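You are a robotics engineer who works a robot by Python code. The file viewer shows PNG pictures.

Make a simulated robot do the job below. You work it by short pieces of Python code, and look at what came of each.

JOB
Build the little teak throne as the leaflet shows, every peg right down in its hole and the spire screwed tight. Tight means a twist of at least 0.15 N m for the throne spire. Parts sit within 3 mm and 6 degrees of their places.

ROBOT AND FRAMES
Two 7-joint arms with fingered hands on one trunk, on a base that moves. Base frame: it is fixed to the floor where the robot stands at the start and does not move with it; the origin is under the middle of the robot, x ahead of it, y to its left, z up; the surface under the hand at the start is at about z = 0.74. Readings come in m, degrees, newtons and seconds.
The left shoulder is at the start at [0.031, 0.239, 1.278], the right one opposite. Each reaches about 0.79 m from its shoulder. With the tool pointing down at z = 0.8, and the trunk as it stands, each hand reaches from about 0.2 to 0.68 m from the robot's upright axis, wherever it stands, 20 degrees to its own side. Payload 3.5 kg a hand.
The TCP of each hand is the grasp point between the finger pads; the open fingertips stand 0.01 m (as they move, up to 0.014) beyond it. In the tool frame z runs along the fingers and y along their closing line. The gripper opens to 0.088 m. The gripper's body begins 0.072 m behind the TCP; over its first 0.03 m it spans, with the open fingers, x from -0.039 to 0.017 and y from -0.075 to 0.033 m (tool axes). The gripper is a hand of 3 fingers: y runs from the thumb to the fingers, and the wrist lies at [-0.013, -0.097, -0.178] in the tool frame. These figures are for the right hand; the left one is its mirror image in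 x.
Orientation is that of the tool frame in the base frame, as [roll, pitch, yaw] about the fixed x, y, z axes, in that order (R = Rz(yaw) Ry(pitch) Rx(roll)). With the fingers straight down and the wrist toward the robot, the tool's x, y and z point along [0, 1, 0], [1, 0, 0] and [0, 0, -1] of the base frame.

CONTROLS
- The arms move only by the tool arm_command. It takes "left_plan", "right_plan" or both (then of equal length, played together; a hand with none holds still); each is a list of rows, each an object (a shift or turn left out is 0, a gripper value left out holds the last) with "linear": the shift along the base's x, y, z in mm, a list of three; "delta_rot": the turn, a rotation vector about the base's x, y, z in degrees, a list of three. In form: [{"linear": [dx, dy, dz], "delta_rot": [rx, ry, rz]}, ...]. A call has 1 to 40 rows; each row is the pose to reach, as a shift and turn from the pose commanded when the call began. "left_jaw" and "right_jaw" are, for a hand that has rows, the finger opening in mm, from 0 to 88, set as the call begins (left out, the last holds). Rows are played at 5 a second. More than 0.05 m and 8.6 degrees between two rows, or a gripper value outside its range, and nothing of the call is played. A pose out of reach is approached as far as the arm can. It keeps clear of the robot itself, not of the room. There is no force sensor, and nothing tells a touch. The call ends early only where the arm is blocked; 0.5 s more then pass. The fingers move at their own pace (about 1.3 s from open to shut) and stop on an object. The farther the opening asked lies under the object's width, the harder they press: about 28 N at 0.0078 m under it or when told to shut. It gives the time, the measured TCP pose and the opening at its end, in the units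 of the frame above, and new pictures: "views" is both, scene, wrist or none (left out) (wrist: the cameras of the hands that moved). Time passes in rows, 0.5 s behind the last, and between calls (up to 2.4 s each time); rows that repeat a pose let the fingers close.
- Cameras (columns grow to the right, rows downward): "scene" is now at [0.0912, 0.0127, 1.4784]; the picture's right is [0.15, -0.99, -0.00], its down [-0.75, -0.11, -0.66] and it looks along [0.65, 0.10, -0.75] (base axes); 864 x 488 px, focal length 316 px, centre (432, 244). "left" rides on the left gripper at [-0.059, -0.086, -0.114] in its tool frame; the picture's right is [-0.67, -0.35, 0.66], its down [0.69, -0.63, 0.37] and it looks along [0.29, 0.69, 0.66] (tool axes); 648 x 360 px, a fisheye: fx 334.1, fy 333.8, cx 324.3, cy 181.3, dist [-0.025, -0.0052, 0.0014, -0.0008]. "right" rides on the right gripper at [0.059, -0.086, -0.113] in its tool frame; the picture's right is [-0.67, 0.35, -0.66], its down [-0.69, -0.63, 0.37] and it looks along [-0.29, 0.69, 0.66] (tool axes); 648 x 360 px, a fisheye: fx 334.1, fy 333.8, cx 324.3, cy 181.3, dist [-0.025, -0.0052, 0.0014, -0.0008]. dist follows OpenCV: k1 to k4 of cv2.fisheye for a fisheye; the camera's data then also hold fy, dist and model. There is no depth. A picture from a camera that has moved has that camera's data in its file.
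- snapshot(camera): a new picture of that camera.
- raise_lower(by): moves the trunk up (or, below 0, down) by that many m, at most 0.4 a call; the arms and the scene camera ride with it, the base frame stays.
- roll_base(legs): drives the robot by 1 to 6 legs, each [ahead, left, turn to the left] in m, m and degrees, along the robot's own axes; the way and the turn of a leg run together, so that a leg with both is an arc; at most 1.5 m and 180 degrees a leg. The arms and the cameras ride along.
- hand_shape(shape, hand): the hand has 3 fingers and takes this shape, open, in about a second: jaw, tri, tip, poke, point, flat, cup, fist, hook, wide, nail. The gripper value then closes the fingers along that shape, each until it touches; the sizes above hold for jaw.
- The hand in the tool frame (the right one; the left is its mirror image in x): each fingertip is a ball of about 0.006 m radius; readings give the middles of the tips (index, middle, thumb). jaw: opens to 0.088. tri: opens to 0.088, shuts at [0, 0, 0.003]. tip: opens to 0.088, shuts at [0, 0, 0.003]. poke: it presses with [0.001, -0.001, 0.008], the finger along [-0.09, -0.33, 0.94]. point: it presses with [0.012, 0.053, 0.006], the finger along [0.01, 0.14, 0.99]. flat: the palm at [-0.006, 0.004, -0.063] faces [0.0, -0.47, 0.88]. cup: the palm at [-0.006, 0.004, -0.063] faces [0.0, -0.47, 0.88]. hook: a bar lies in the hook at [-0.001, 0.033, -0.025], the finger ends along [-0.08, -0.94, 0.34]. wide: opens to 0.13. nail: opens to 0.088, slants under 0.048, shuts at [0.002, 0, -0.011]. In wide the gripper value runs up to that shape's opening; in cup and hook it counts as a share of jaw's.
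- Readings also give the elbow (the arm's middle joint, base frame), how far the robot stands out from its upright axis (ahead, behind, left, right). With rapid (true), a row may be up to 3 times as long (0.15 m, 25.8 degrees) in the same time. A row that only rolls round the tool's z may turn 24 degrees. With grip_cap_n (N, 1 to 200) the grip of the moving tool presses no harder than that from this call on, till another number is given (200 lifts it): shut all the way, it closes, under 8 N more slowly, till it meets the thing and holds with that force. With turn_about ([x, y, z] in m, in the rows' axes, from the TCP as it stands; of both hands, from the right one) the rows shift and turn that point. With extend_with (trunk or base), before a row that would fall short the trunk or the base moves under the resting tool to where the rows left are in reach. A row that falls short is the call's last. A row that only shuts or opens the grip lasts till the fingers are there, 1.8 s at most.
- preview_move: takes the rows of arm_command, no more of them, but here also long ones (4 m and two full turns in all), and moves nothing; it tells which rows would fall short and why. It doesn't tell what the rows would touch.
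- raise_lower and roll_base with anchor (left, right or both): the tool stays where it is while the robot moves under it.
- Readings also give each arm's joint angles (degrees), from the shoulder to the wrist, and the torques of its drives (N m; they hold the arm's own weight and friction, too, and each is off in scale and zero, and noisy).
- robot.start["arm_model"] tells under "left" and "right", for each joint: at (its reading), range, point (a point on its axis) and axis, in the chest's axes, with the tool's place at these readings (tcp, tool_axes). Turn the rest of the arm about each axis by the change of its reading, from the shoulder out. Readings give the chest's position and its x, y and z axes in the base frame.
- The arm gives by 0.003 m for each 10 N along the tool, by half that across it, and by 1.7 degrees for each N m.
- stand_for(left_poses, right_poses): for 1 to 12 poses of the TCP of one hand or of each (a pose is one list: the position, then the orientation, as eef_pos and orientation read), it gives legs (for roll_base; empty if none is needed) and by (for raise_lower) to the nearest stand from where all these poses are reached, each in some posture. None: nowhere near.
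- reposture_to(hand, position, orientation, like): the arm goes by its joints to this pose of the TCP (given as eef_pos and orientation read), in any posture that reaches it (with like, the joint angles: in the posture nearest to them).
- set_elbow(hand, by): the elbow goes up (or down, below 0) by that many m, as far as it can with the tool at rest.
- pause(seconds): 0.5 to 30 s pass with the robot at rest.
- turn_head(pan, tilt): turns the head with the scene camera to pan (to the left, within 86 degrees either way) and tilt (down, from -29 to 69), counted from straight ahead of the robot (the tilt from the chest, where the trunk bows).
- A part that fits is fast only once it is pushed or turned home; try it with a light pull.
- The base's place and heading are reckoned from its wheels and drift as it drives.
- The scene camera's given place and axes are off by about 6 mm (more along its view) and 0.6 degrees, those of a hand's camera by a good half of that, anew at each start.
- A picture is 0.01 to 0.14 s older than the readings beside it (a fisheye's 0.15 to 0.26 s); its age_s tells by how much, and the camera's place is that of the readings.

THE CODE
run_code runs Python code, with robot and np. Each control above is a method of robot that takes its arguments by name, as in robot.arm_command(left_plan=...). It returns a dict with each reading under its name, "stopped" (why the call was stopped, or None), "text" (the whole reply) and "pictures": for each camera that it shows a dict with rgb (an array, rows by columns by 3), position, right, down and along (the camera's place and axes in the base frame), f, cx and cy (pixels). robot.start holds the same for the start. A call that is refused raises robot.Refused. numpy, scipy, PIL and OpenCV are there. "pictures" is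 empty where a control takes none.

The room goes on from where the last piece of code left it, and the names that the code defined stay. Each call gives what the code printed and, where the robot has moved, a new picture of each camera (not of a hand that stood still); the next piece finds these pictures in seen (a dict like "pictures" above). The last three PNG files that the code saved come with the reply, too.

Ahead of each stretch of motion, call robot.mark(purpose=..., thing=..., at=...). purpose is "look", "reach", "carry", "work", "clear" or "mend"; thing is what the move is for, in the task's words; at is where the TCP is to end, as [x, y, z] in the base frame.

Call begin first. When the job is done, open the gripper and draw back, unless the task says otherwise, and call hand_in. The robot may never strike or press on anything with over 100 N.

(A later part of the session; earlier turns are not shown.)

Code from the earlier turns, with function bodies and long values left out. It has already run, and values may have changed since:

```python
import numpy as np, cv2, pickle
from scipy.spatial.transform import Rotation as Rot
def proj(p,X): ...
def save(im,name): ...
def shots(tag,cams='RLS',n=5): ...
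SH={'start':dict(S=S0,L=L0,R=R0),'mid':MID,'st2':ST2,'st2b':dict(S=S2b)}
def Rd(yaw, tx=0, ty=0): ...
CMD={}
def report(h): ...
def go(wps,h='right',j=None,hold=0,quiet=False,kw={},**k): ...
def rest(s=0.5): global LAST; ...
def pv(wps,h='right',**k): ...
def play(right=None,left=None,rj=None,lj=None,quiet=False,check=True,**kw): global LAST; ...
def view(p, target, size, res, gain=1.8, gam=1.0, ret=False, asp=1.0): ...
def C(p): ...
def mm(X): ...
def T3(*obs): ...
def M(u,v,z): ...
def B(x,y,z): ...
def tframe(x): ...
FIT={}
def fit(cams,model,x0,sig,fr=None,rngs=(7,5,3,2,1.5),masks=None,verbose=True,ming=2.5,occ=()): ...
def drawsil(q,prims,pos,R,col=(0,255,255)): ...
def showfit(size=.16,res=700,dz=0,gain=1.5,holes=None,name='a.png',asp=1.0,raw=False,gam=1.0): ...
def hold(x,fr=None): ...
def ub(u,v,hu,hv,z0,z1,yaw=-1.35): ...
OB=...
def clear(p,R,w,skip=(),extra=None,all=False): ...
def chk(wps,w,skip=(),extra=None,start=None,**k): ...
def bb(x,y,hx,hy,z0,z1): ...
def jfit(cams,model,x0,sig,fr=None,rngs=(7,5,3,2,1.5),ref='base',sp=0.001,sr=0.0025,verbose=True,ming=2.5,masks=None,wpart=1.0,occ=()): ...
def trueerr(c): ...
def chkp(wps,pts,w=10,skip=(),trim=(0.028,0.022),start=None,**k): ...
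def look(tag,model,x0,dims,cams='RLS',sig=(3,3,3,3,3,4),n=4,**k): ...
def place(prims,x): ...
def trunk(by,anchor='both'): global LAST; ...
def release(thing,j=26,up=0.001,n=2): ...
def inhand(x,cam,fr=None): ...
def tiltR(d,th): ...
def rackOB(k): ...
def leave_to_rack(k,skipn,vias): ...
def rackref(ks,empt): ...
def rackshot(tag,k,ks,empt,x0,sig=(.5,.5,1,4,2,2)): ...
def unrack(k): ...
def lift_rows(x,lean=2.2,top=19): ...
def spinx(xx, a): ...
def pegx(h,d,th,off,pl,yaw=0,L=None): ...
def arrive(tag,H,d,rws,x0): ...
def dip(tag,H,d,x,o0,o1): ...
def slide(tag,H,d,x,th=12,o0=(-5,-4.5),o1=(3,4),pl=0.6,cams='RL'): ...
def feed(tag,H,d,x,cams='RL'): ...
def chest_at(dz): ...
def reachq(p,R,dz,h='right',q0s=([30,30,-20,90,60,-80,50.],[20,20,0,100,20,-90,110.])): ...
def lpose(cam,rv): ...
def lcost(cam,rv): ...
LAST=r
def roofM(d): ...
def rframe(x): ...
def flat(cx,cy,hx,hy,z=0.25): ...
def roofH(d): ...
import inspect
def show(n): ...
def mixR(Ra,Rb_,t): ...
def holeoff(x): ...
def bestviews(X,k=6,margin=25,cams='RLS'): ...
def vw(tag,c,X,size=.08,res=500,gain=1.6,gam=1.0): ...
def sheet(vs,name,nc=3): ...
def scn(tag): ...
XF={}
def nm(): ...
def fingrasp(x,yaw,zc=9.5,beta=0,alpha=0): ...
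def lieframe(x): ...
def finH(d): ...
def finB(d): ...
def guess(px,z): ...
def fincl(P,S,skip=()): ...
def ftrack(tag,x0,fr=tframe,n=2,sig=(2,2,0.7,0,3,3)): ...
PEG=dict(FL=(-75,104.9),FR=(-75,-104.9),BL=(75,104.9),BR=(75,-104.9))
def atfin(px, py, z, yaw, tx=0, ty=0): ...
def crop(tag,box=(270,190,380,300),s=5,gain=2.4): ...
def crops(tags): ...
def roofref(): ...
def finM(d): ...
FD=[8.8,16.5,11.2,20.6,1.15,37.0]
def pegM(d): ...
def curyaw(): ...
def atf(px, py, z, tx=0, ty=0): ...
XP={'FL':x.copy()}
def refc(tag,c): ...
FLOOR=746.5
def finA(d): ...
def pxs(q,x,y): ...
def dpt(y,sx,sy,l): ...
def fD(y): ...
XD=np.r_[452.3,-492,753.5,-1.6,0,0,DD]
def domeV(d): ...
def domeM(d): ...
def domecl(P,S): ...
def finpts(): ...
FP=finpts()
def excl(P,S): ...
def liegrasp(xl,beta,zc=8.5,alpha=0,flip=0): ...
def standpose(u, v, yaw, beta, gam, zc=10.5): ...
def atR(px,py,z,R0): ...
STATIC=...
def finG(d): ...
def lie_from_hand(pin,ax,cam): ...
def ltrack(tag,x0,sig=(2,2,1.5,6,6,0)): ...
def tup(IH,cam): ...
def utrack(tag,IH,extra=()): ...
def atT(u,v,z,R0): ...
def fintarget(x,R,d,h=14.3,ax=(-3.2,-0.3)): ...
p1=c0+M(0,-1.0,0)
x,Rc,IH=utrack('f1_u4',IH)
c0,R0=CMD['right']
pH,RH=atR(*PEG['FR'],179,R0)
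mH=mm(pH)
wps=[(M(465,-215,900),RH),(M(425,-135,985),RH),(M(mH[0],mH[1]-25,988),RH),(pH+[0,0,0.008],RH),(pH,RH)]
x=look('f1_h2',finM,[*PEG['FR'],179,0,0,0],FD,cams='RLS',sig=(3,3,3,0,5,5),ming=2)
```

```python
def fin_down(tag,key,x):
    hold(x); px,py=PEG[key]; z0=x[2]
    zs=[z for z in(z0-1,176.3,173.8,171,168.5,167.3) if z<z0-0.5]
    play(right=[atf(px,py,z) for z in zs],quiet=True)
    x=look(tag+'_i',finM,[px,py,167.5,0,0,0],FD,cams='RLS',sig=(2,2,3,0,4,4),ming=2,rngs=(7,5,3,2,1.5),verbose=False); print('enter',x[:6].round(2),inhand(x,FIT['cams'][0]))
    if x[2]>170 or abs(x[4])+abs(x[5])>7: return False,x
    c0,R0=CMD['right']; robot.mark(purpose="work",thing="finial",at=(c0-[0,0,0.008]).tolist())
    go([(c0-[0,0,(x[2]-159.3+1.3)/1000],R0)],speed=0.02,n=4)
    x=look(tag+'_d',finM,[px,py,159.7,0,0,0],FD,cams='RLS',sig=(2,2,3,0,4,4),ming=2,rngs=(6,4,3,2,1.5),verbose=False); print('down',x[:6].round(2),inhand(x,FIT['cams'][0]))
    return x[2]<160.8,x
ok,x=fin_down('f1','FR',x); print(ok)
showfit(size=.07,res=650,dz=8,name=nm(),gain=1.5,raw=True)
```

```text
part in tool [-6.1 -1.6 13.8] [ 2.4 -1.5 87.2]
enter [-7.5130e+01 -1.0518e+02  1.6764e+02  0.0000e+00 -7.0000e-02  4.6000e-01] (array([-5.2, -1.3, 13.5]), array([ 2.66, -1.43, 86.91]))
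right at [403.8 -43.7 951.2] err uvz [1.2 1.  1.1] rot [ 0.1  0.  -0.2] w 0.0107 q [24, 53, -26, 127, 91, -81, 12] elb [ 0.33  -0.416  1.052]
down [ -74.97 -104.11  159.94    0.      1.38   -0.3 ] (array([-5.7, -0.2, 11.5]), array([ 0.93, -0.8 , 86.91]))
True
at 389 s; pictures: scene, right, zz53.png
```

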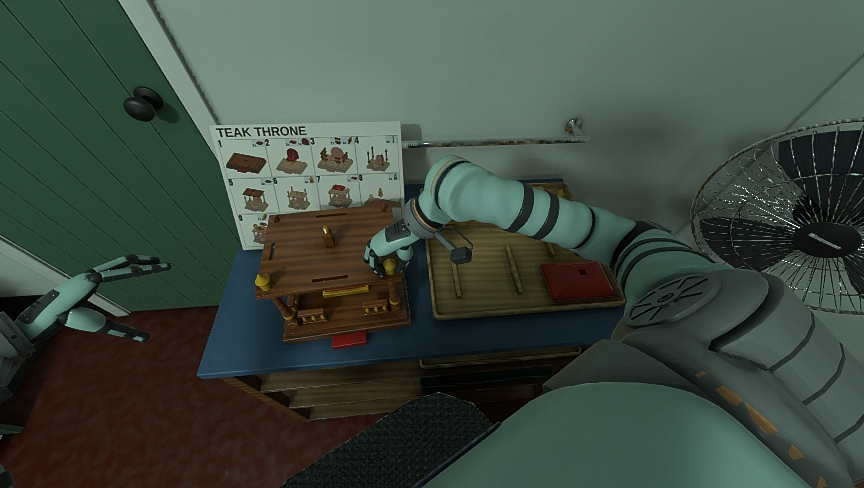

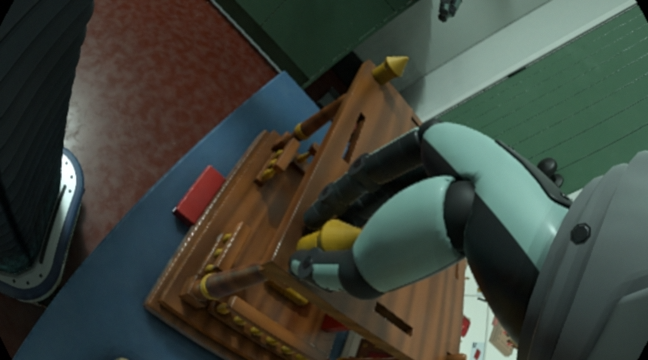

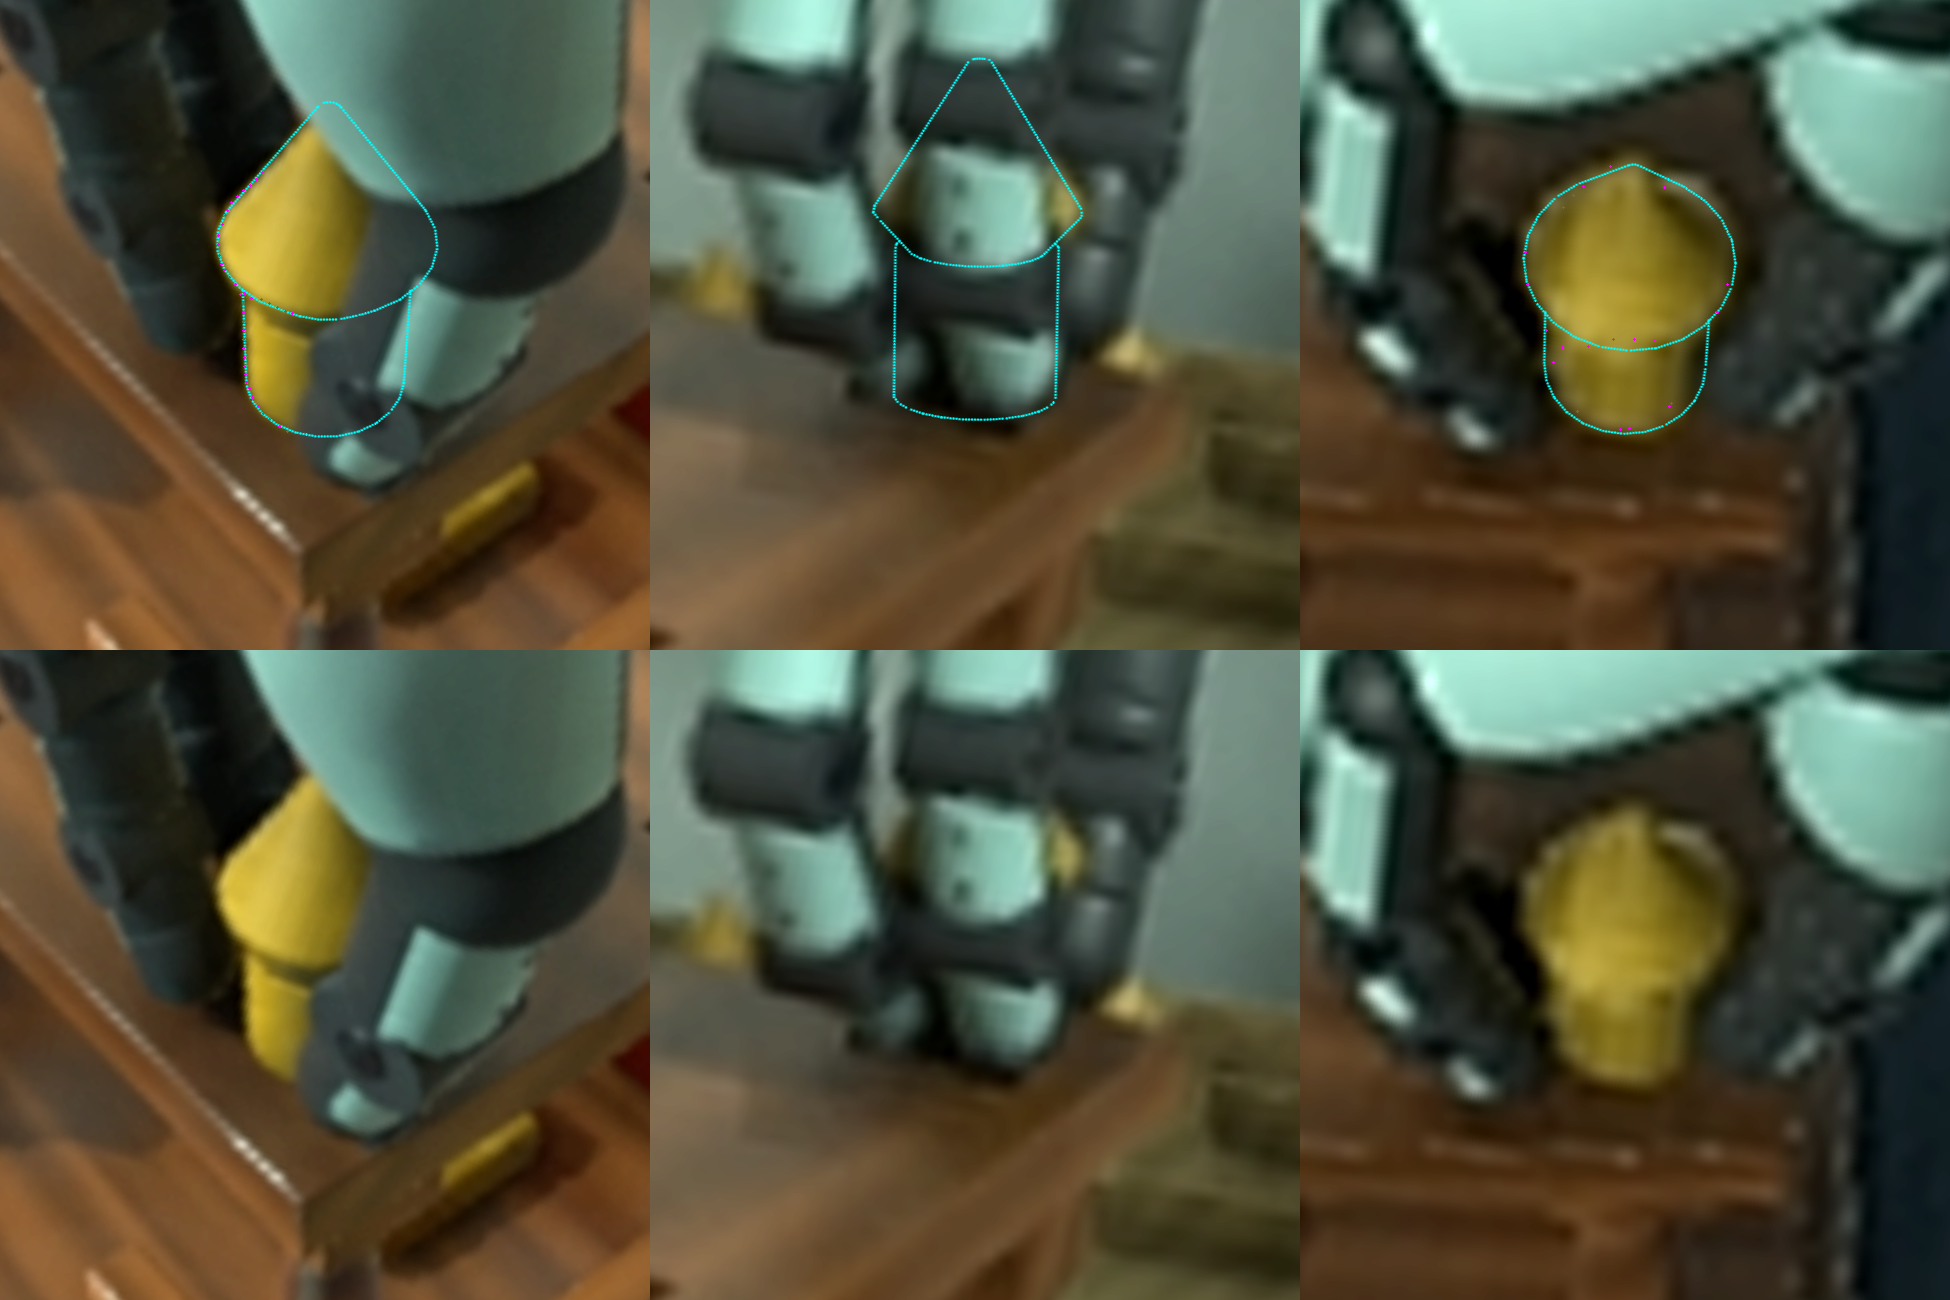

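```python
XP['FR']=x.copy(); OB['finFR']=bb(-75,-104.9,10,10,158,195)
STATIC=STATIC+place([(p_[0],None) for p_ in finM(FD)],[-75,-104.9,159.5,0,0,0])
Sa=refc('f1_s2','S') if 'S' in SH['f1_s2'] else refc('f1_u4','S'); Sb=refc('f1_h','S')
XF[3]=fit([Sb,C(SH['w3']['R'])],finM,np.r_[618,-538,FLOOR,0,0,0,FD],[4,4,0.5,0,0,0]+[0]*6,fr=tframe,rngs=(6,4,3,2,1.5),ming=1.5)
XF[4]=fit([Sb,C(SH['p4_pre']['R'])],finM,np.r_[742,-555,FLOOR,0,0,0,FD],[4,4,0.5,0,0,0]+[0]*6,fr=tframe,rngs=(6,4,3,2,1.5),ming=1.5)
q=view(Sb,M(660,-510,755),.30,1100,gain=2.0,ret=True)
for i in(3,4): drawsil(q,finM(FD),*tframe(XF[i]))
for u in range(550,801,50):
    for v in range(-600,-399,50):
        a=proj(q,M(u,v,FLOOR)[None])[0]; cv2.circle(q['rgb'],(int(a[0]),int(a[1])),2,(0,255,255),-1); cv2.putText(q['rgb'],f'{u},{v}',(int(a[0])+3,int(a[1])),0,0.4,(255,255,255))
save(q['rgb'],nm())
print({k:v for k,v in OB.items() if k.startswith('crest') or k=='spire'})
```

```text
fit [615.41, -537.32, 746.32, 0.0, 0.0, 0.0, 8.8, 16.5, 11.2, 20.6, 1.15, 37.0] 
 sd [0.42, 0.33, 0.48, 0.0, 0.0, 0.0, 0.0, 0.0, 0.0, 0.0, 0.0, 0.0] [(16, 0.81), (61, 0.28)]
fit [741.2, -555.22, 746.07, 0.0, 0.0, 0.0, 8.8, 16.5, 11.2, 20.6, 1.15, 37.0] 
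 sd [0.43, 0.68, 0.47, 0.0, 0.0, 0.0, 0.0, 0.0, 0.0, 0.0, 0.0, 0.0] [(17, 0.65), (55, 0.54)]
{'crest1': ([662, -209, 781.0], [4, 55, 21.0], -1.35), 'crest2': ([659, -333, 781.0], [4, 55, 21.0], -1.35), 'crest3': ([656, -442, 777.5], [4, 36, 17.5], -1.35), 'crest4': ([654, -533, 777.5], [4, 36, 17.5], -1.35), 'spire': ([627, -474.6, 777.5], [12, 12, 27.5], -1.35)}
at 389 s; pictures: zz54.png
```

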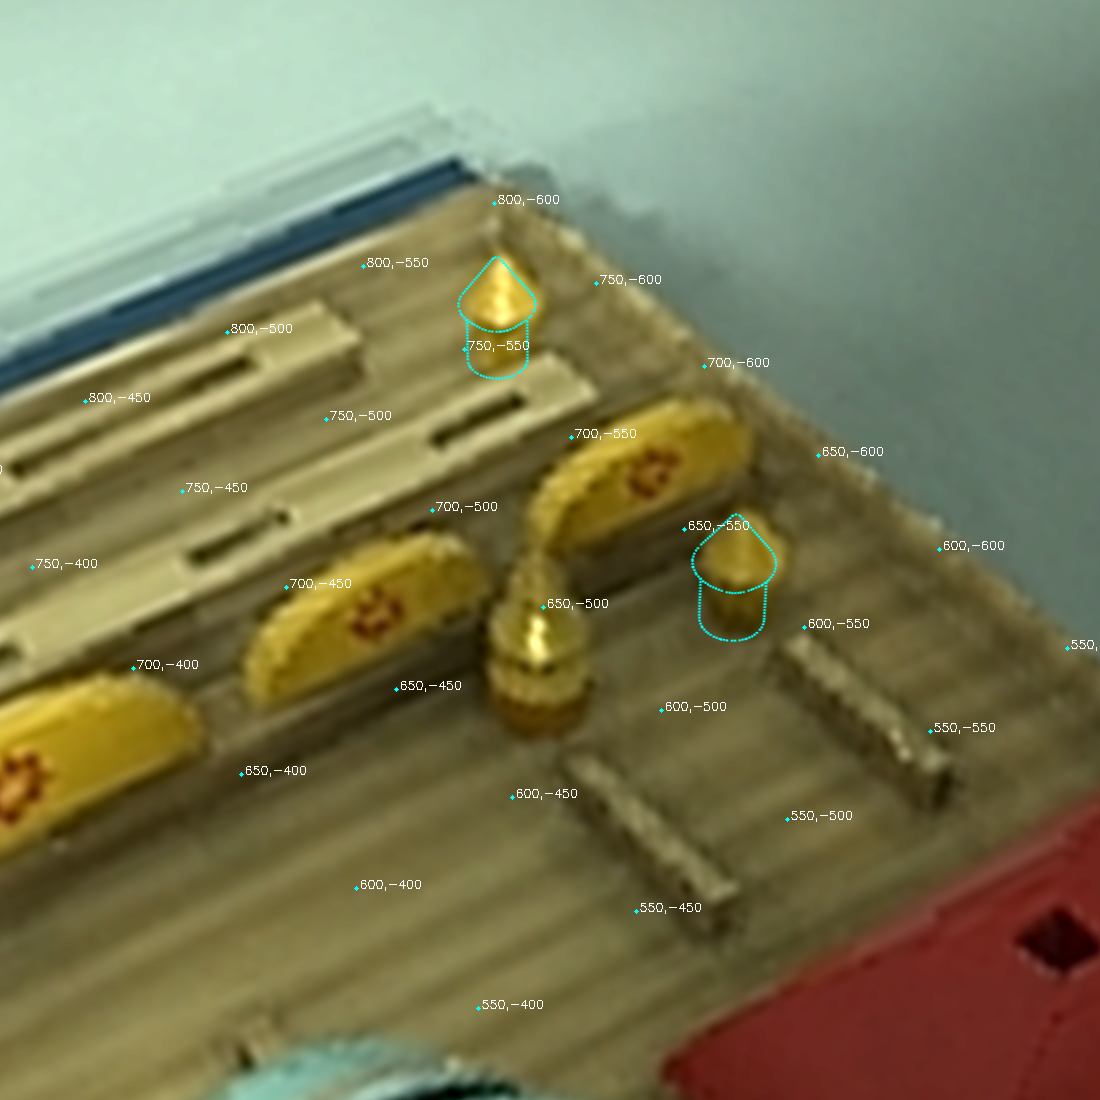

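```python
XF[3][:2]=[615.8,-539]; XF[4][:2]=[741.5,-556]; XF[3][2]=XF[4][2]=FLOOR
OB['rest3']=ub(557,-534,31,4.5,FLOOR,758); OB['rest4']=ub(559,-460,31,4.5,FLOOR,758)
OB['rack1']=ub(659,-362,13,213,FLOOR,761.5); OB['rack2']=ub(713,-358,13,207,FLOOR,761.5); OB['rack3']=ub(775,-340,14,185,FLOOR,761.5); OB['rimB']=ub(812,-368,5,228,740,768)
OB['spire']=ub(625,-473,11,11,FLOOR,803)
for yaw in(30,50,70,90,110):
    R=Rd(yaw); p=fintarget(XF[3],R,0); print('f3',yaw,[(a,float(b)) for a,b in clear(p,R,28,skip=('tray','table'),extra=domecl,all=True)[:3]],[reachq(p,R,dz) for dz in(-0.05,-0.1,-0.15)])
for yaw in(-60,-45,-30,-15,0,20,45,70):
    R=Rd(yaw); p=fintarget(XF[4],R,0); print('f4',yaw,[(a,float(b)) for a,b in clear(p,R,28,skip=('tray','table'),all=True)[:3]],[reachq(p,R,dz) for dz in(-0.05,-0.1,-0.13,-0.16,-0.2)])
for k_ in('BR','BL'):
  for yaw in(30,60,90):
    R=Rd(yaw); p=B(*PEG[k_],174); print(k_,yaw,[reachq(p,R,dz) for dz in(-0.05,-0.1,-0.13,-0.16,-0.2)],[reachq(p+[0,0,0.045],R,dz) for dz in(-0.05,-0.1,-0.13,-0.16,-0.2)])
print([reachq(*CMD['left'],dz,h='left',q0s=(LAST['left_joint angles'],)) for dz in(-0.05,-0.1,-0.13,-0.16,-0.2)])
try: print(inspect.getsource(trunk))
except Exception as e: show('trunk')
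```

```text
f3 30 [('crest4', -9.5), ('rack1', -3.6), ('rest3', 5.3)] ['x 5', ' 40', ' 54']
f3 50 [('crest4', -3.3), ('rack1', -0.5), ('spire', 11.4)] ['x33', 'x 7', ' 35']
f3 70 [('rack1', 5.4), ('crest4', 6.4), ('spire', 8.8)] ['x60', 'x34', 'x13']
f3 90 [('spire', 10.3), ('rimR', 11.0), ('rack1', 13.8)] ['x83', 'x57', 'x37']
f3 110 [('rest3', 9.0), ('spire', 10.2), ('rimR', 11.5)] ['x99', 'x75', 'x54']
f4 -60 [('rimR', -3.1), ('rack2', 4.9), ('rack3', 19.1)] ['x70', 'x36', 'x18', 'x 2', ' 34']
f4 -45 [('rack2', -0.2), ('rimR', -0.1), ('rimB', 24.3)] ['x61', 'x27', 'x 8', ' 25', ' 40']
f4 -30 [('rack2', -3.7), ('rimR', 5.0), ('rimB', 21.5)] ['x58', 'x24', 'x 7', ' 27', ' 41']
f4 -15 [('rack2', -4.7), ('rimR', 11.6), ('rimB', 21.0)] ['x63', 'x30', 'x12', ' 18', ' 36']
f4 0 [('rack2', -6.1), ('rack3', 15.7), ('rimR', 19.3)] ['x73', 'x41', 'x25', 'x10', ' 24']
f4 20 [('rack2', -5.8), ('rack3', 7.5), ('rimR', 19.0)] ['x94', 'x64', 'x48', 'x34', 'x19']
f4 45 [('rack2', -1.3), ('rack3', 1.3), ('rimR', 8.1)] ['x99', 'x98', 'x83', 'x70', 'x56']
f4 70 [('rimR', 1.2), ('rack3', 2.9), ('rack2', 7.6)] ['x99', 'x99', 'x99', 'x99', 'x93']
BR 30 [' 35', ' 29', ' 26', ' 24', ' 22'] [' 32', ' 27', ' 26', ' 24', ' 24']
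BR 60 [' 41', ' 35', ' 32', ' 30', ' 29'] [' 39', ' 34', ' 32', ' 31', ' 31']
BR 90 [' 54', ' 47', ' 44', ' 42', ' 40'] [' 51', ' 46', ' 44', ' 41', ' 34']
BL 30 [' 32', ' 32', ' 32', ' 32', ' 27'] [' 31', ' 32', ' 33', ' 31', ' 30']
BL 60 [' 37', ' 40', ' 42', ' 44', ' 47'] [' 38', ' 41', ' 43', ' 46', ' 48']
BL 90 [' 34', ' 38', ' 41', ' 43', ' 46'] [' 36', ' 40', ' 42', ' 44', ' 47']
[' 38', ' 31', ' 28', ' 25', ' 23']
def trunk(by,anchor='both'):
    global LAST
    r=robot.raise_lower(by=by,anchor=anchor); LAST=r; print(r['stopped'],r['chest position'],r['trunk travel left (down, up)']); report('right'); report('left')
at 389 s; pictures: none, as the robot has not moved
```

```python
def drawbox(q,b,col=(0,255,0)):
    c,h,yaw=b; R=Rot.from_euler('z',yaw,degrees=True).as_matrix()
    P=np.array([np.array(c)+R@(np.array([a*h[0],b_*h[1],h[2]])) for a,b_ in((-1,-1),(1,-1),(1,1),(-1,1),(-1,-1))])
    for i in range(4):
        L=np.array([M(*(P[i]+t*(P[i+1]-P[i]))) for t in np.linspace(0,1,40)]); ok=(L-q['position'])@q['along']>0.02
        if ok.sum()>1: cv2.polylines(q['rgb'],[proj(q,L[ok]).round().astype(np.int32)],False,col,1)
vs=[vw('p4_pre','R',M(741,-556,755),.16,660,gain=1.7),vw('sr2_pre','R',M(741,-556,755),.16,660,gain=1.7),view(Sb,M(741,-556,755),.16,660,gain=2.0,ret=True),
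    vw('w3','R',M(616,-539,755),.16,660,gain=1.7),vw('low','S',M(680,-550,755),.25,660,gain=2.0),view(Sb,M(616,-539,755),.16,660,gain=2.0,ret=True)]
for q in vs:
    for k_ in('rack1','rack2','rack3','rest3'): drawbox(q,OB[k_])
    drawbox(q,OB['rimR'],(255,0,0)); drawbox(q,OB['rimB'],(255,0,0))
sheet(vs,nm(),3)
```

```text
at 389 s; pictures: zz55.png
```

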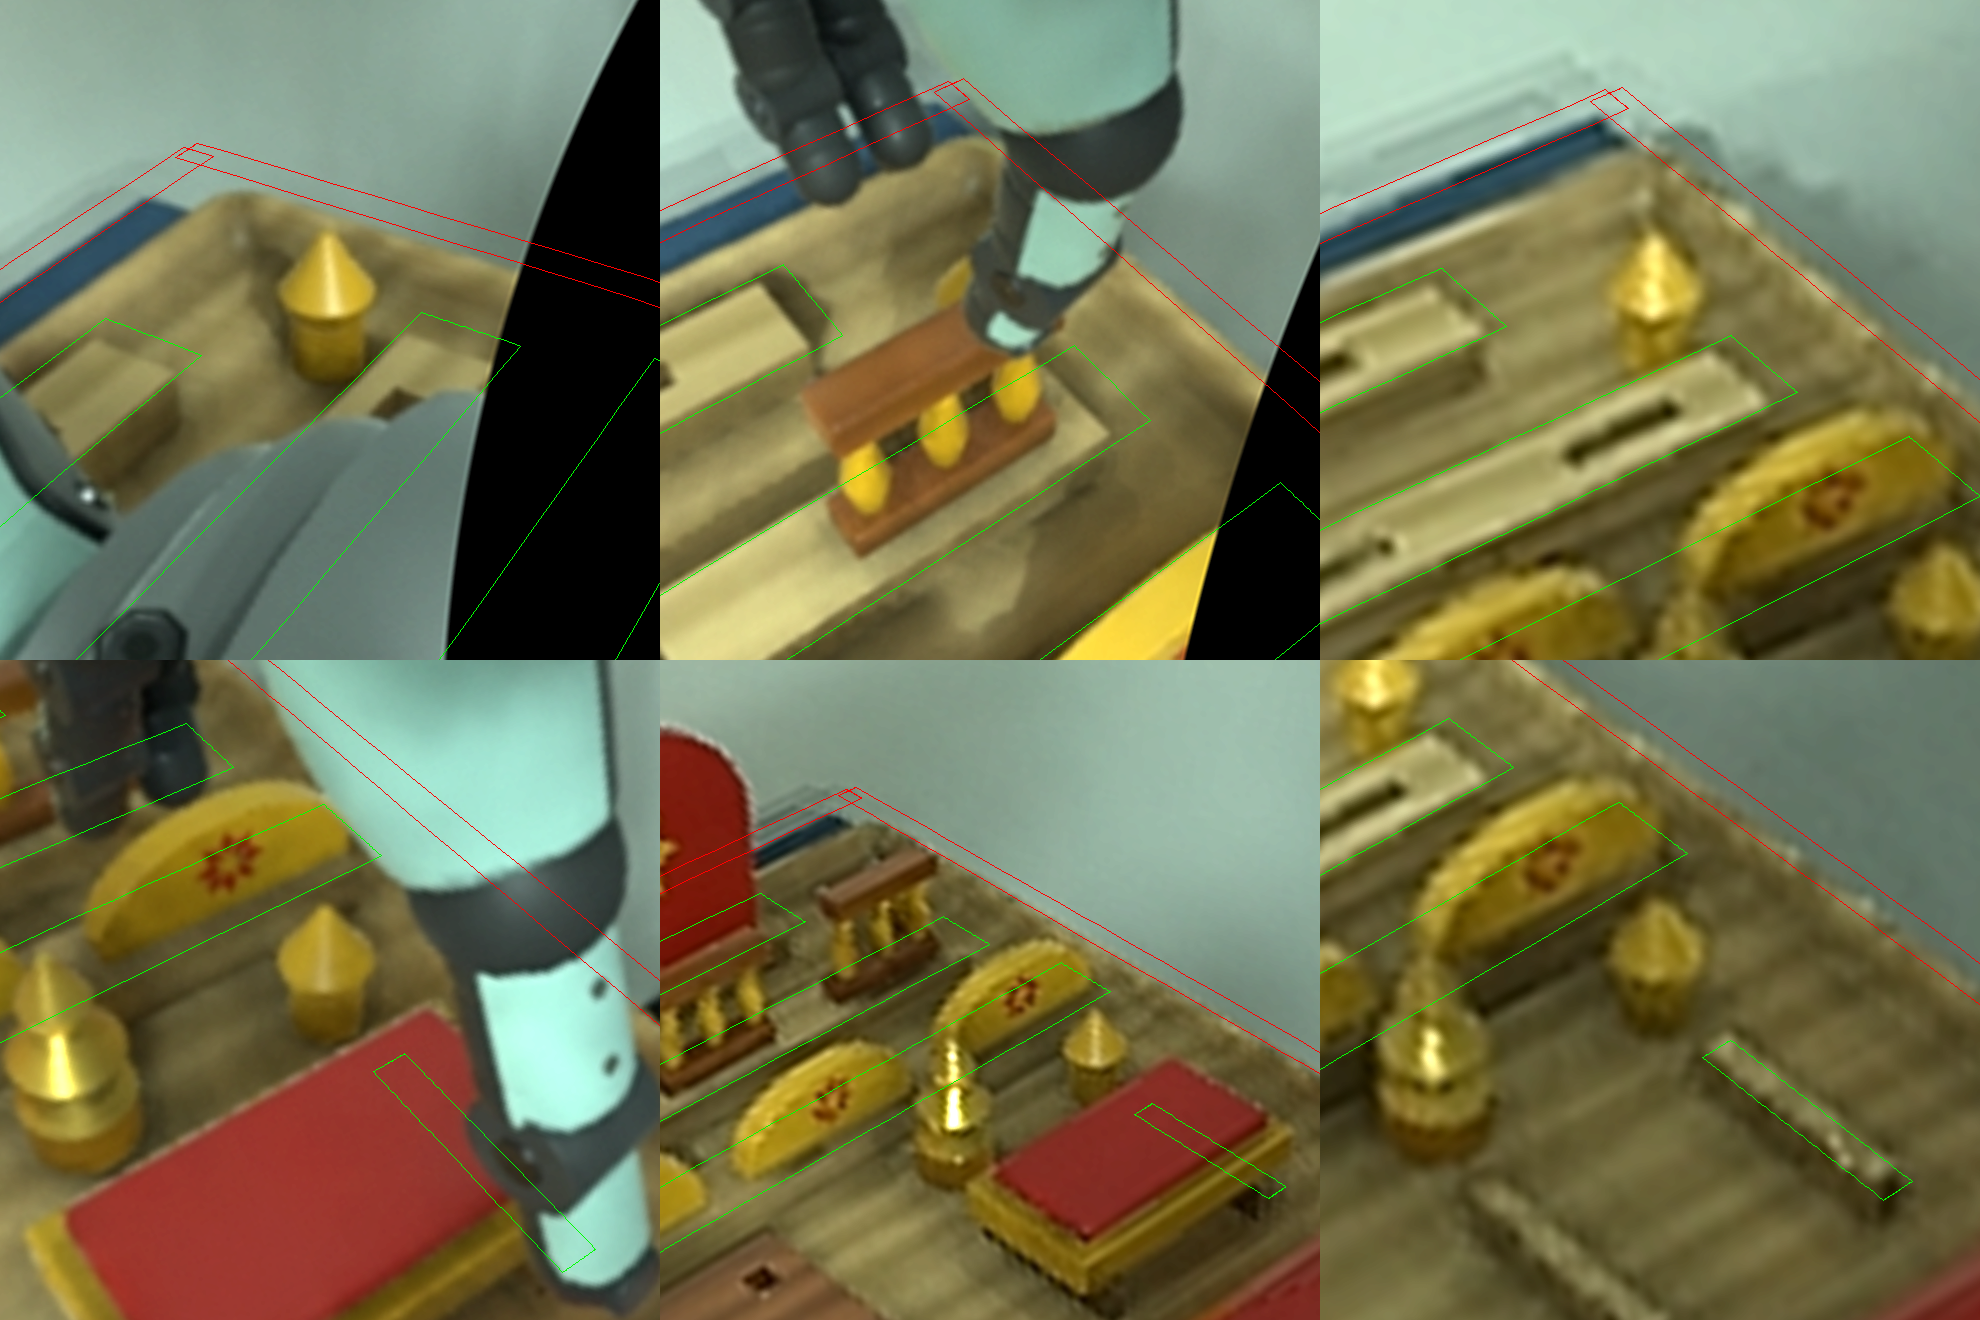

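```python
v1,v2,v3=vs[:3]
print('rim top');T3((v1,(243,196)),(v2,(305,143)),(v3,(325,155)))
print('floor corner');T3((v1,(238,236)),(v2,(312,183)),(v3,(324,197)))
print('rack2 back');T3((v1,(412,336)),(v3,(398,352))); print('rack2 front');T3((v2,(448,434)),(v3,(448,400)))
print('rack3');T3((v1,(181,372)),(v2,(148,343)),(v3,(165,330)));T3((v1,(100,338)),(v2,(102,284)),(v3,(115,287)))
```

```text
rim top
[ 785.5 -583.6  767.8] [-1.5 -1.6  1.2  1.3 -1.3  0.2]
floor corner
[ 788.3 -586.9  751.1] [-0.1 -0.2  0.3  0.1 -0.9  0.2]
rack2 back
[ 721.7 -562.   756.4] [-0.  -0.1  0.   0.3]
rack2 front
[ 698.3 -555.5  760.6] [ 0.2 -0.1 -0.7  0.2]
rack3
[ 757.6 -516.7  762.5] [-1.  -1.   0.7  0.9 -0.6  0.3]
[ 780.4 -517.5  762.6] [-0.4 -0.5  0.4  0.5 -0.8 -0.2]
at 389 s; pictures: none, as the robot has not moved
```

```python
OB['rack1']=ub(658,-360,11,211,FLOOR,761.5); OB['rack2']=ub(713.5,-354,11,203.5,FLOOR,761.5); OB['rack3']=ub(773.5,-337,11.5,180,FLOOR,761.5)
OB['rimR']=ub(590,-586.5,207,4,740,766); OB['rimB']=ub(798,-368,4,222,740,766)
DZ=(-0.16,-0.2,-0.24,-0.28)
Q0=([30,30,-20,90,60,-80,50.],[0,50,0,60,110,-60,-40.],[20,20,0,100,20,-90,110.])
for yaw in(65,75,85):
    R=Rd(yaw); p=fintarget(XF[3],R,0); print('f3',yaw,[(a,float(b)) for a,b in clear(p,R,27,skip=('tray','table'),extra=domecl,all=True)[:3]],[reachq(p,R,dz,q0s=Q0) for dz in DZ])
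for yaw in(-55,-45,15,25,35,45):
    R=Rd(yaw); p=fintarget(XF[4],R,0); print('f4',yaw,[(a,float(b)) for a,b in clear(p,R,26,skip=('tray','table'),all=True)[:3]],[reachq(p,R,dz,q0s=Q0) for dz in DZ],[reachq(p+[0,0,.05],R,dz,q0s=Q0) for dz in DZ])
for k_ in('BR','BL'):
  for yaw in(60,90):
    R=Rd(yaw); p=B(*PEG[k_],174); print(k_,yaw,[reachq(p,R,dz) for dz in DZ],[reachq(p+[0,0,0.045],R,dz) for dz in DZ])
for yaw in(0,30,90,150): print('top',yaw,[reachq(B(0,0,215),Rd(yaw),dz) for dz in DZ])
print([reachq(*CMD['left'],dz,h='left',q0s=(LAST['left_joint angles'],)) for dz in DZ])
print([ (dz,mm(chest_at(dz)[0])) for dz in (-0.05,)+DZ], LAST['stands out'],{t:SH[t]['S']['position'].round(3).tolist() for t in('low','back_pre','f1_d')})
```

```text
f3 65 [('crest4', 3.9), ('rack1', 4.6), ('spire', 9.3)] ['x 2', ' 31', ' 37', ' 31']
f3 75 [('rack1', 8.3), ('spire', 9.2), ('crest4', 9.3)] ['x15', 'x 2', ' 27', ' 22']
f3 85 [('rimR', 10.3), ('spire', 11.0), ('rack1', 12.5)] ['x27', 'x14', 'x 4', ' 13']
f4 -55 [('rimR', -1.8), ('rack2', 5.2), ('rimB', 16.1)] [' 16', ' 37', ' 46', ' 52'] [' 33', ' 43', ' 49', ' 53']
f4 -45 [('rimR', -0.4), ('rack2', 2.0), ('rimB', 13.4)] [' 25', ' 40', ' 49', ' 54'] [' 37', ' 46', ' 52', ' 55']
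f4 15 [('rack2', -4.1), ('rimB', 11.2), ('rack3', 16.9)] ['x28', 'x12', 'x 0', ' 27'] ['x15', 'x 4', ' 22', ' 29']
f4 25 [('rack2', -1.5), ('rimB', 11.9), ('rack3', 13.1)] ['x41', 'x26', 'x15', 'x 6'] ['x29', 'x18', 'x10', 'x 4']
f4 35 [('rack2', 1.9), ('rack3', 10.0), ('rimR', 11.0)] ['x56', 'x41', 'x29', 'x21'] ['x44', 'x33', 'x25', 'x20']
f4 45 [('rack2', 5.3), ('rimR', 7.4), ('rack3', 7.9)] ['x70', 'x56', 'x45', 'x37'] ['x59', 'x48', 'x40', 'x35']
BR 60 [' 30', ' 29', ' 28', ' 29'] [' 31', ' 31', ' 32', ' 34']
BR 90 [' 42', ' 40', ' 34', ' 27'] [' 41', ' 34', ' 28', ' 22']
BL 60 [' 44', ' 47', ' 47', ' 44'] [' 46', ' 48', ' 45', ' 42']
BL 90 [' 43', ' 46', ' 49', ' 45'] [' 44', ' 47', ' 45', ' 42']
top 0 [' 15', ' 16', ' 17', ' 19']
top 30 [' 22', ' 21', ' 22', ' 25']
top 90 [' 34', ' 33', ' 34', ' 33']
top 150 [' 10', '  3', 'x 9', 'x27']
[' 25', ' 23', ' 22', ' 22']
[(-0.05, array([  -2.8,  -59.5, 1224.5])), (-0.16, array([  21.2,  -48.5, 1113. ])), (-0.2, array([  30. ,  -44.5, 1072.4])), (-0.24, array([  38.7,  -40.6, 1031.8])), (-0.28, array([ 47.5, -36.6, 991.3]))] [0.523, 0.261, 0.391, 0.538] {'low': [0.163, 0.034, 1.281], 'back_pre': [0.218, 0.091, 1.142], 'f1_d': [0.119, -0.014, 1.42]}
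at 389 s; pictures: none, as the robot has not moved
```

```python
c0,R0=CMD['right']; m0=mm(c0); Rg=Rd(71)
pA=M(565,-490,1003)
wps=[(c0+[0,0,0.052],R0),(M(m0[0]+20,m0[1]-70,1005),R0),(pA,Rg)]
print(reachq(pA,Rg,-0.05,q0s=Q0),reachq(pA-[0,0,.17],Rg,-0.22,q0s=Q0)); chk(wps,28,skip=('finFR','GFR','PFR'),rad=0.02)
if pv(wps,speed=0.2,wspeed=38,rad=0.02):
    release('finial',j=28,up=0.001,n=2)
    robot.mark(purpose="reach",thing="finial",at=fintarget(XF[3],Rg,0).tolist())
    go(wps,speed=0.2,wspeed=38,rad=0.02)
    r=robot.raise_lower(by=-0.17,anchor='left'); LAST=r; print(r['stopped'],r['chest position'],r['trunk travel left (down, up)'])
    CMD['right']=(CMD['right'][0]+[0,0,-0.17],CMD['right'][1]); report('right'); report('left')
```

```text
32  27
min clear 4.0 roof at [402.6 -44.7 951. ]
16 every row is in reach
right at [ 566.9 -491.1 1004.1] err uvz [ 1.9 -1.1  1.1] rot [-0.1  0.2  0. ] w 0.028 q [-3, 77, 20, 64, 142, -106, -42] elb [ 0.265 -0.528  1.163]
None [0.0629, -0.0132, 1.0424] [-0.13, 0.324]
right at [ 566.7 -490.1  835.5] err uvz [ 1.7 -0.1  2.5] rot [-0.1  0.1 -0.1] w 0.028 q [-18, 75, 44, 74, 147, -107, -41] elb [ 0.263 -0.529  0.989]
left at [ 354.   290.1 1000.4] err uvz [-0.3 -0.6  1.2] rot [ 0.2 -0.2 -0.5] w 0.0879 q [43, 42, 17, 125, 120, -100, 46] elb [0.074 0.433 0.85 ]
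at 396 s; pictures: scene, right
```

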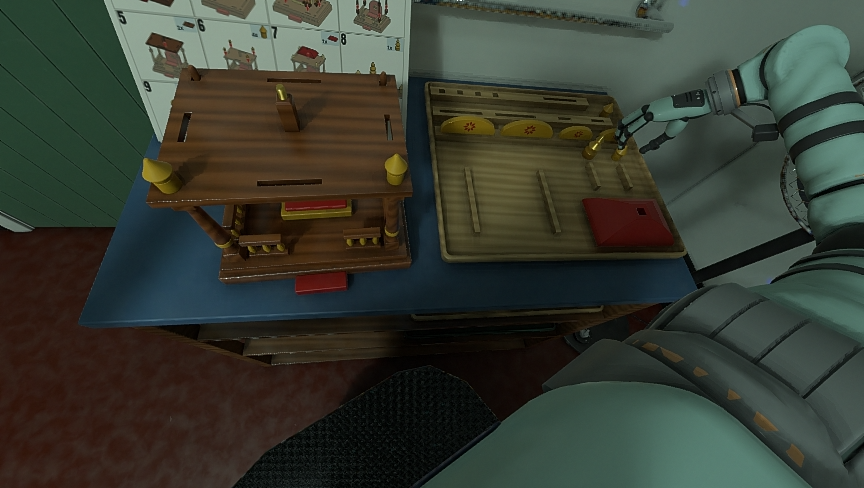

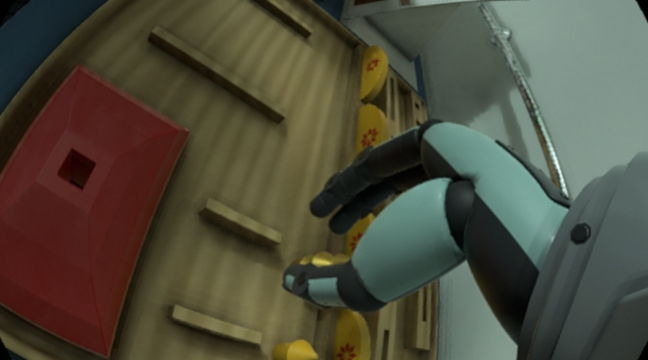

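```python
LAST=robot.turn_head(pan=-32,tilt=37); rest(); o=shots('f3_a','RLS',5)
jfit([C(o['L']),C(o['S'])],None,np.zeros(6),np.zeros(6),sp=0.003,sr=0.005,rngs=(7,5,3,2,1.5)); Lc,Sc=FIT['cams']; Rc=C(o['R'])
XP['FR']=fit([Lc,Sc],finM,XP['FR'],[2,2,2,0,3,3]+[0]*6,rngs=(4,3,2,1.5),ming=2); XP['FL']=fit([Lc,Sc],finM,XP['FL'],[2,2,2,0,3,3]+[0]*6,rngs=(4,3,2,1.5),ming=2)
x3=fit([Rc,Sc],finM,XF[3],[3,3,0.5,0,0,0]+[0]*6,fr=tframe,rngs=(6,4,3,2,1.5),ming=1.5)
xd=fit([Rc,Sc],domeM,XD,[3,3,3,1,0,0,1.5,1.5,1,.03,2,.03,2,.03,2,.5],fr=tframe,rngs=(7,5,3,2,1.5),ming=2)
showfit(size=.22,res=950,dz=15,name=nm(),gain=2.2,raw=True)
```

```text
left [-0.2  1.7 -1.  -0.3  0.5 -0.5]  [(138, 0.08), (910, 0.19)]
   scene [ 1.8 -0.6  0.4 -1.5 -2.   1. ]  [(102, 0.15), (779, 0.25)]
fit [-74.98, -105.02, 160.31, 0.0, 0.44, -0.53, 8.8, 16.5, 11.2, 20.6, 1.15, 37.0] 
 sd [0.37, 0.33, 0.4, 0.0, 1.08, 0.99, 0.0, 0.0, 0.0, 0.0, 0.0, 0.0] [(31, 0.26), (48, 0.29)]
fit [-74.96, 104.2, 159.96, 0.0, -0.5, -0.58, 8.8, 16.5, 11.2, 20.6, 1.15, 37.0] 
 sd [0.19, 0.19, 0.14, 0.0, 0.54, 0.55, 0.0, 0.0, 0.0, 0.0, 0.0, 0.0] [(62, 0.32), (64, 0.18)]
fit [618.14, -539.09, 746.64, 0.0, 0.0, 0.0, 8.8, 16.5, 11.2, 20.6, 1.15, 37.0] 
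 sd [0.34, 0.13, 0.44, 0.0, 0.0, 0.0, 0.0, 0.0, 0.0, 0.0, 0.0, 0.0] [(37, 0.12), (11, 0.61)]
fit [453.59, -489.58, 748.05, -1.42, 0.0, 0.0, 48.49, 78.86, 7.36, 0.83, 23.47, 0.52, 34.0, 0.27, 39.92, 8.13] 
 sd [0.07, 0.16, 0.48, 0.04, 0.0, 0.0, 0.13, 0.2, 0.83, 0.02, 1.45, 0.03, 2.0, 0.03, 0.77, 0.07] [(336, 0.09), (102, 0.22)]
at 398 s; pictures: scene, zz56.png
```

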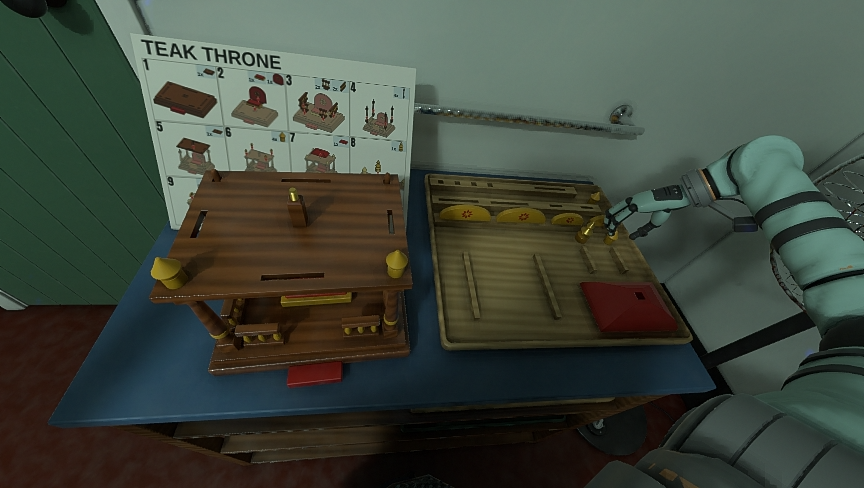

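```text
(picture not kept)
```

```python
XF[3]=np.r_[617.8,-539.1,FLOOR,0,0,0,FD]; dte=trueerr(Rc)
Rg=Rd(73); pg=fintarget(XF[3],Rg,M(1.3,0,1.5),h=14.8,ax=(-2.6,-0.3)); c0,R0=CMD['right']
print([(a,float(b)) for a,b in clear(pg+M(1.3,0,1.5),Rg,28,skip=('tray','table'),extra=fincl,all=True)])
wps=[(pg+M(-6,3,52),Rg),(pg+[0,0,0.03],Rg),(pg,Rg)]
chk(wps,28,skip=('tray','table'),extra=fincl,rad=0.012)
if pv(wps,speed=0.08,rad=0.012):
    go(wps,speed=0.08,rad=0.012); rest(); o=shots('f3_pre','R',3); Rc=C(o['R'])
    x=fit([Rc],finM,XF[3],[3,3,0.5,0,0,0]+[0]*6,fr=tframe,rngs=(6,4,3,2,1.5),ming=1.5); print(inhand(x,Rc,tframe)[0]); trueerr(Rc)
    showfit(size=.09,res=700,dz=12,name=nm(),gain=2.0,raw=True)
```

```text
true tcp - cmd [1.4 0.3 2. ] [-0.16  0.14 -0.12]
[('rack1', 5.2), ('crest4', 5.5), ('F3', 5.7), ('spire', 9.0)]
min clear 3.0 F3 at [ 614.1 -538.1  769.7]
9 every row is in reach
right at [ 615.2 -538.2  760. ] err uvz [ 1.1 -0.1  0.2] rot [-0.2 -0.1 -0.4] w 0.028 q [15, 76, 19, 37, 142, -115, -60] elb [ 0.351 -0.482  0.961]
fit [616.42, -539.52, 746.42, 0.0, 0.0, 0.0, 8.8, 16.5, 11.2, 20.6, 1.15, 37.0] 
 sd [0.28, 0.24, 0.35, 0.0, 0.0, 0.0, 0.0, 0.0, 0.0, 0.0, 0.0, 0.0] [(90, 0.31)]
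[-2.  -0.3 13.7]
true tcp - cmd [ 0.6 -0.4  0.3] [-0.49 -0.   -0.26]
at 401 s; pictures: scene, right, zz57.png
```

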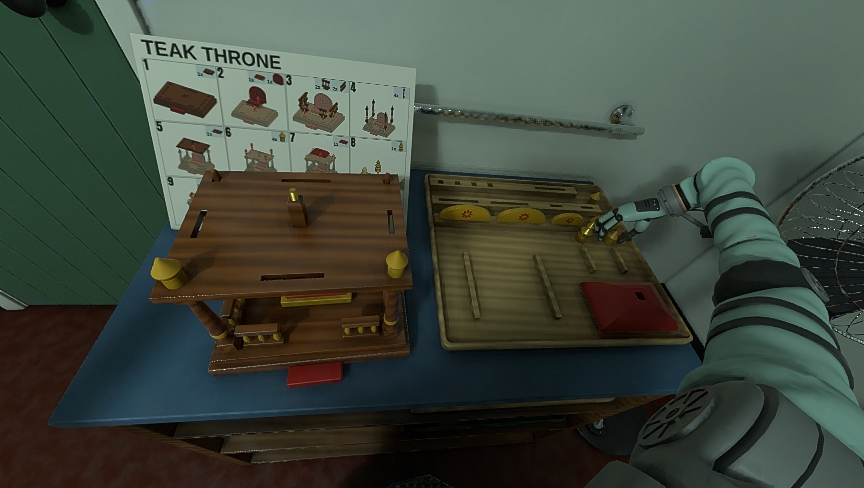

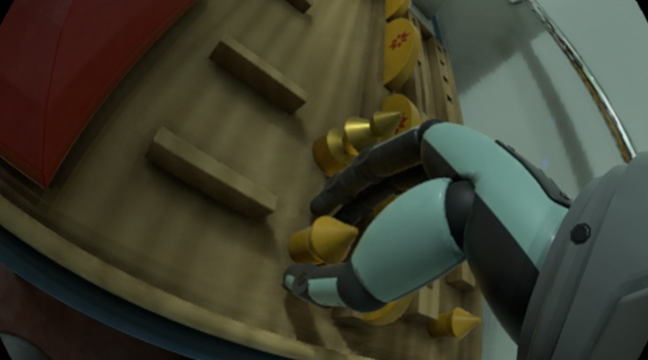

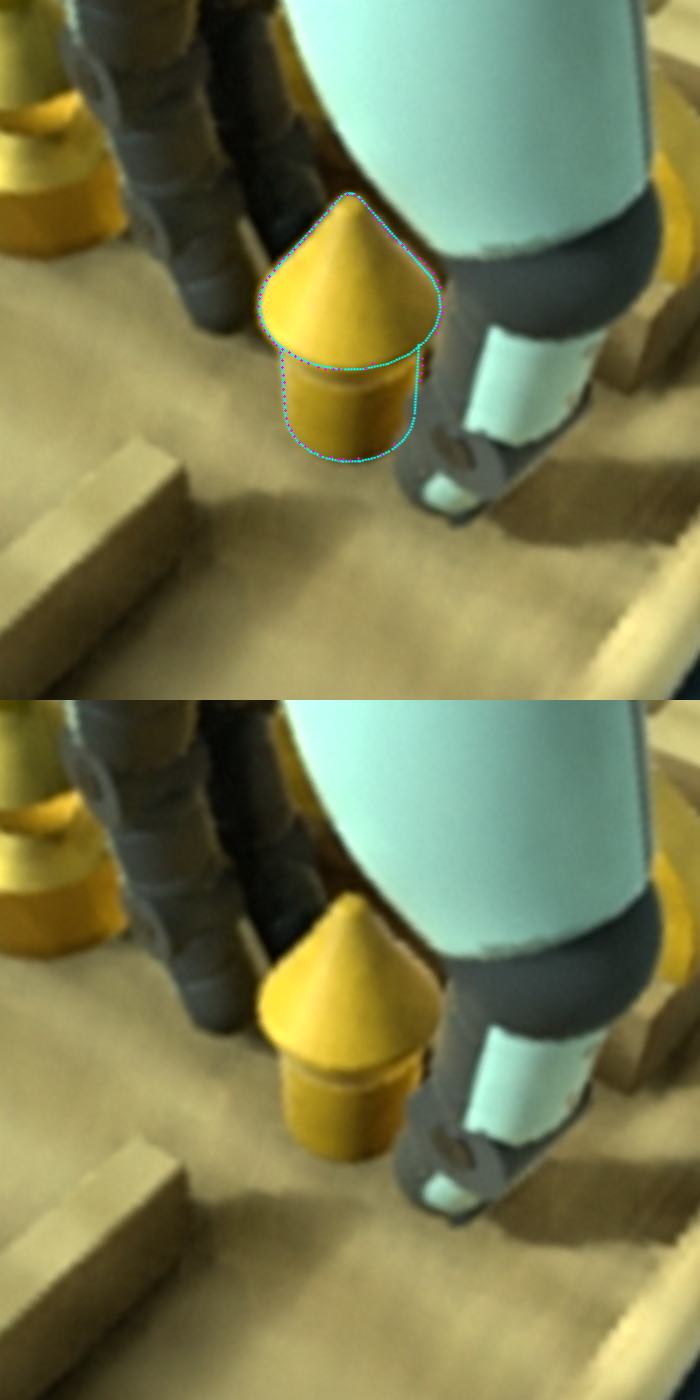

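```python
c0,R0=CMD['right']; p1=c0+M(0,0,0.8)
play(right=[(p1,R0)]*4,rj=13,check=False,grip_cap_n=8,quiet=True); XF.pop(3,None)
robot.mark(purpose="carry",thing="finial",at=B(*PEG['BL'],174).tolist())
go([(p1+M(-2,0,18),R0),(p1+M(-18,0,40),R0)],speed=0.05,acc=0.1,rad=0.01); rest(0.7)
x,Rc,IH=utrack('f3_u',(np.array([-3.5,-0.5,14.5]),np.array([0,0.02,-1.])))
crops(('f2_h2','f1_u4','f3_u'))
```

```text
right at [ 596.9 -538.1  802.1] err uvz [ 0.8 -0.   1.5] rot [-0.3 -0.2 -0.3] w 0.0103 q [1, 79, 28, 49, 148, -115, -54] elb [ 0.322 -0.503  0.982]
[ 600.3 -540.1  788.1    0.    -2.6   -1. ] in hand [-4.4 -0.6 14.1] [ 0.03  0.03 -1.  ] 0.0103 [[0.0056, 0.0112, 0.0035], [-0.0087, 0.0124, 0.0032], [0.0007, -0.0128, 0.0022]]
at 406 s; pictures: scene, right, zz58.png
```

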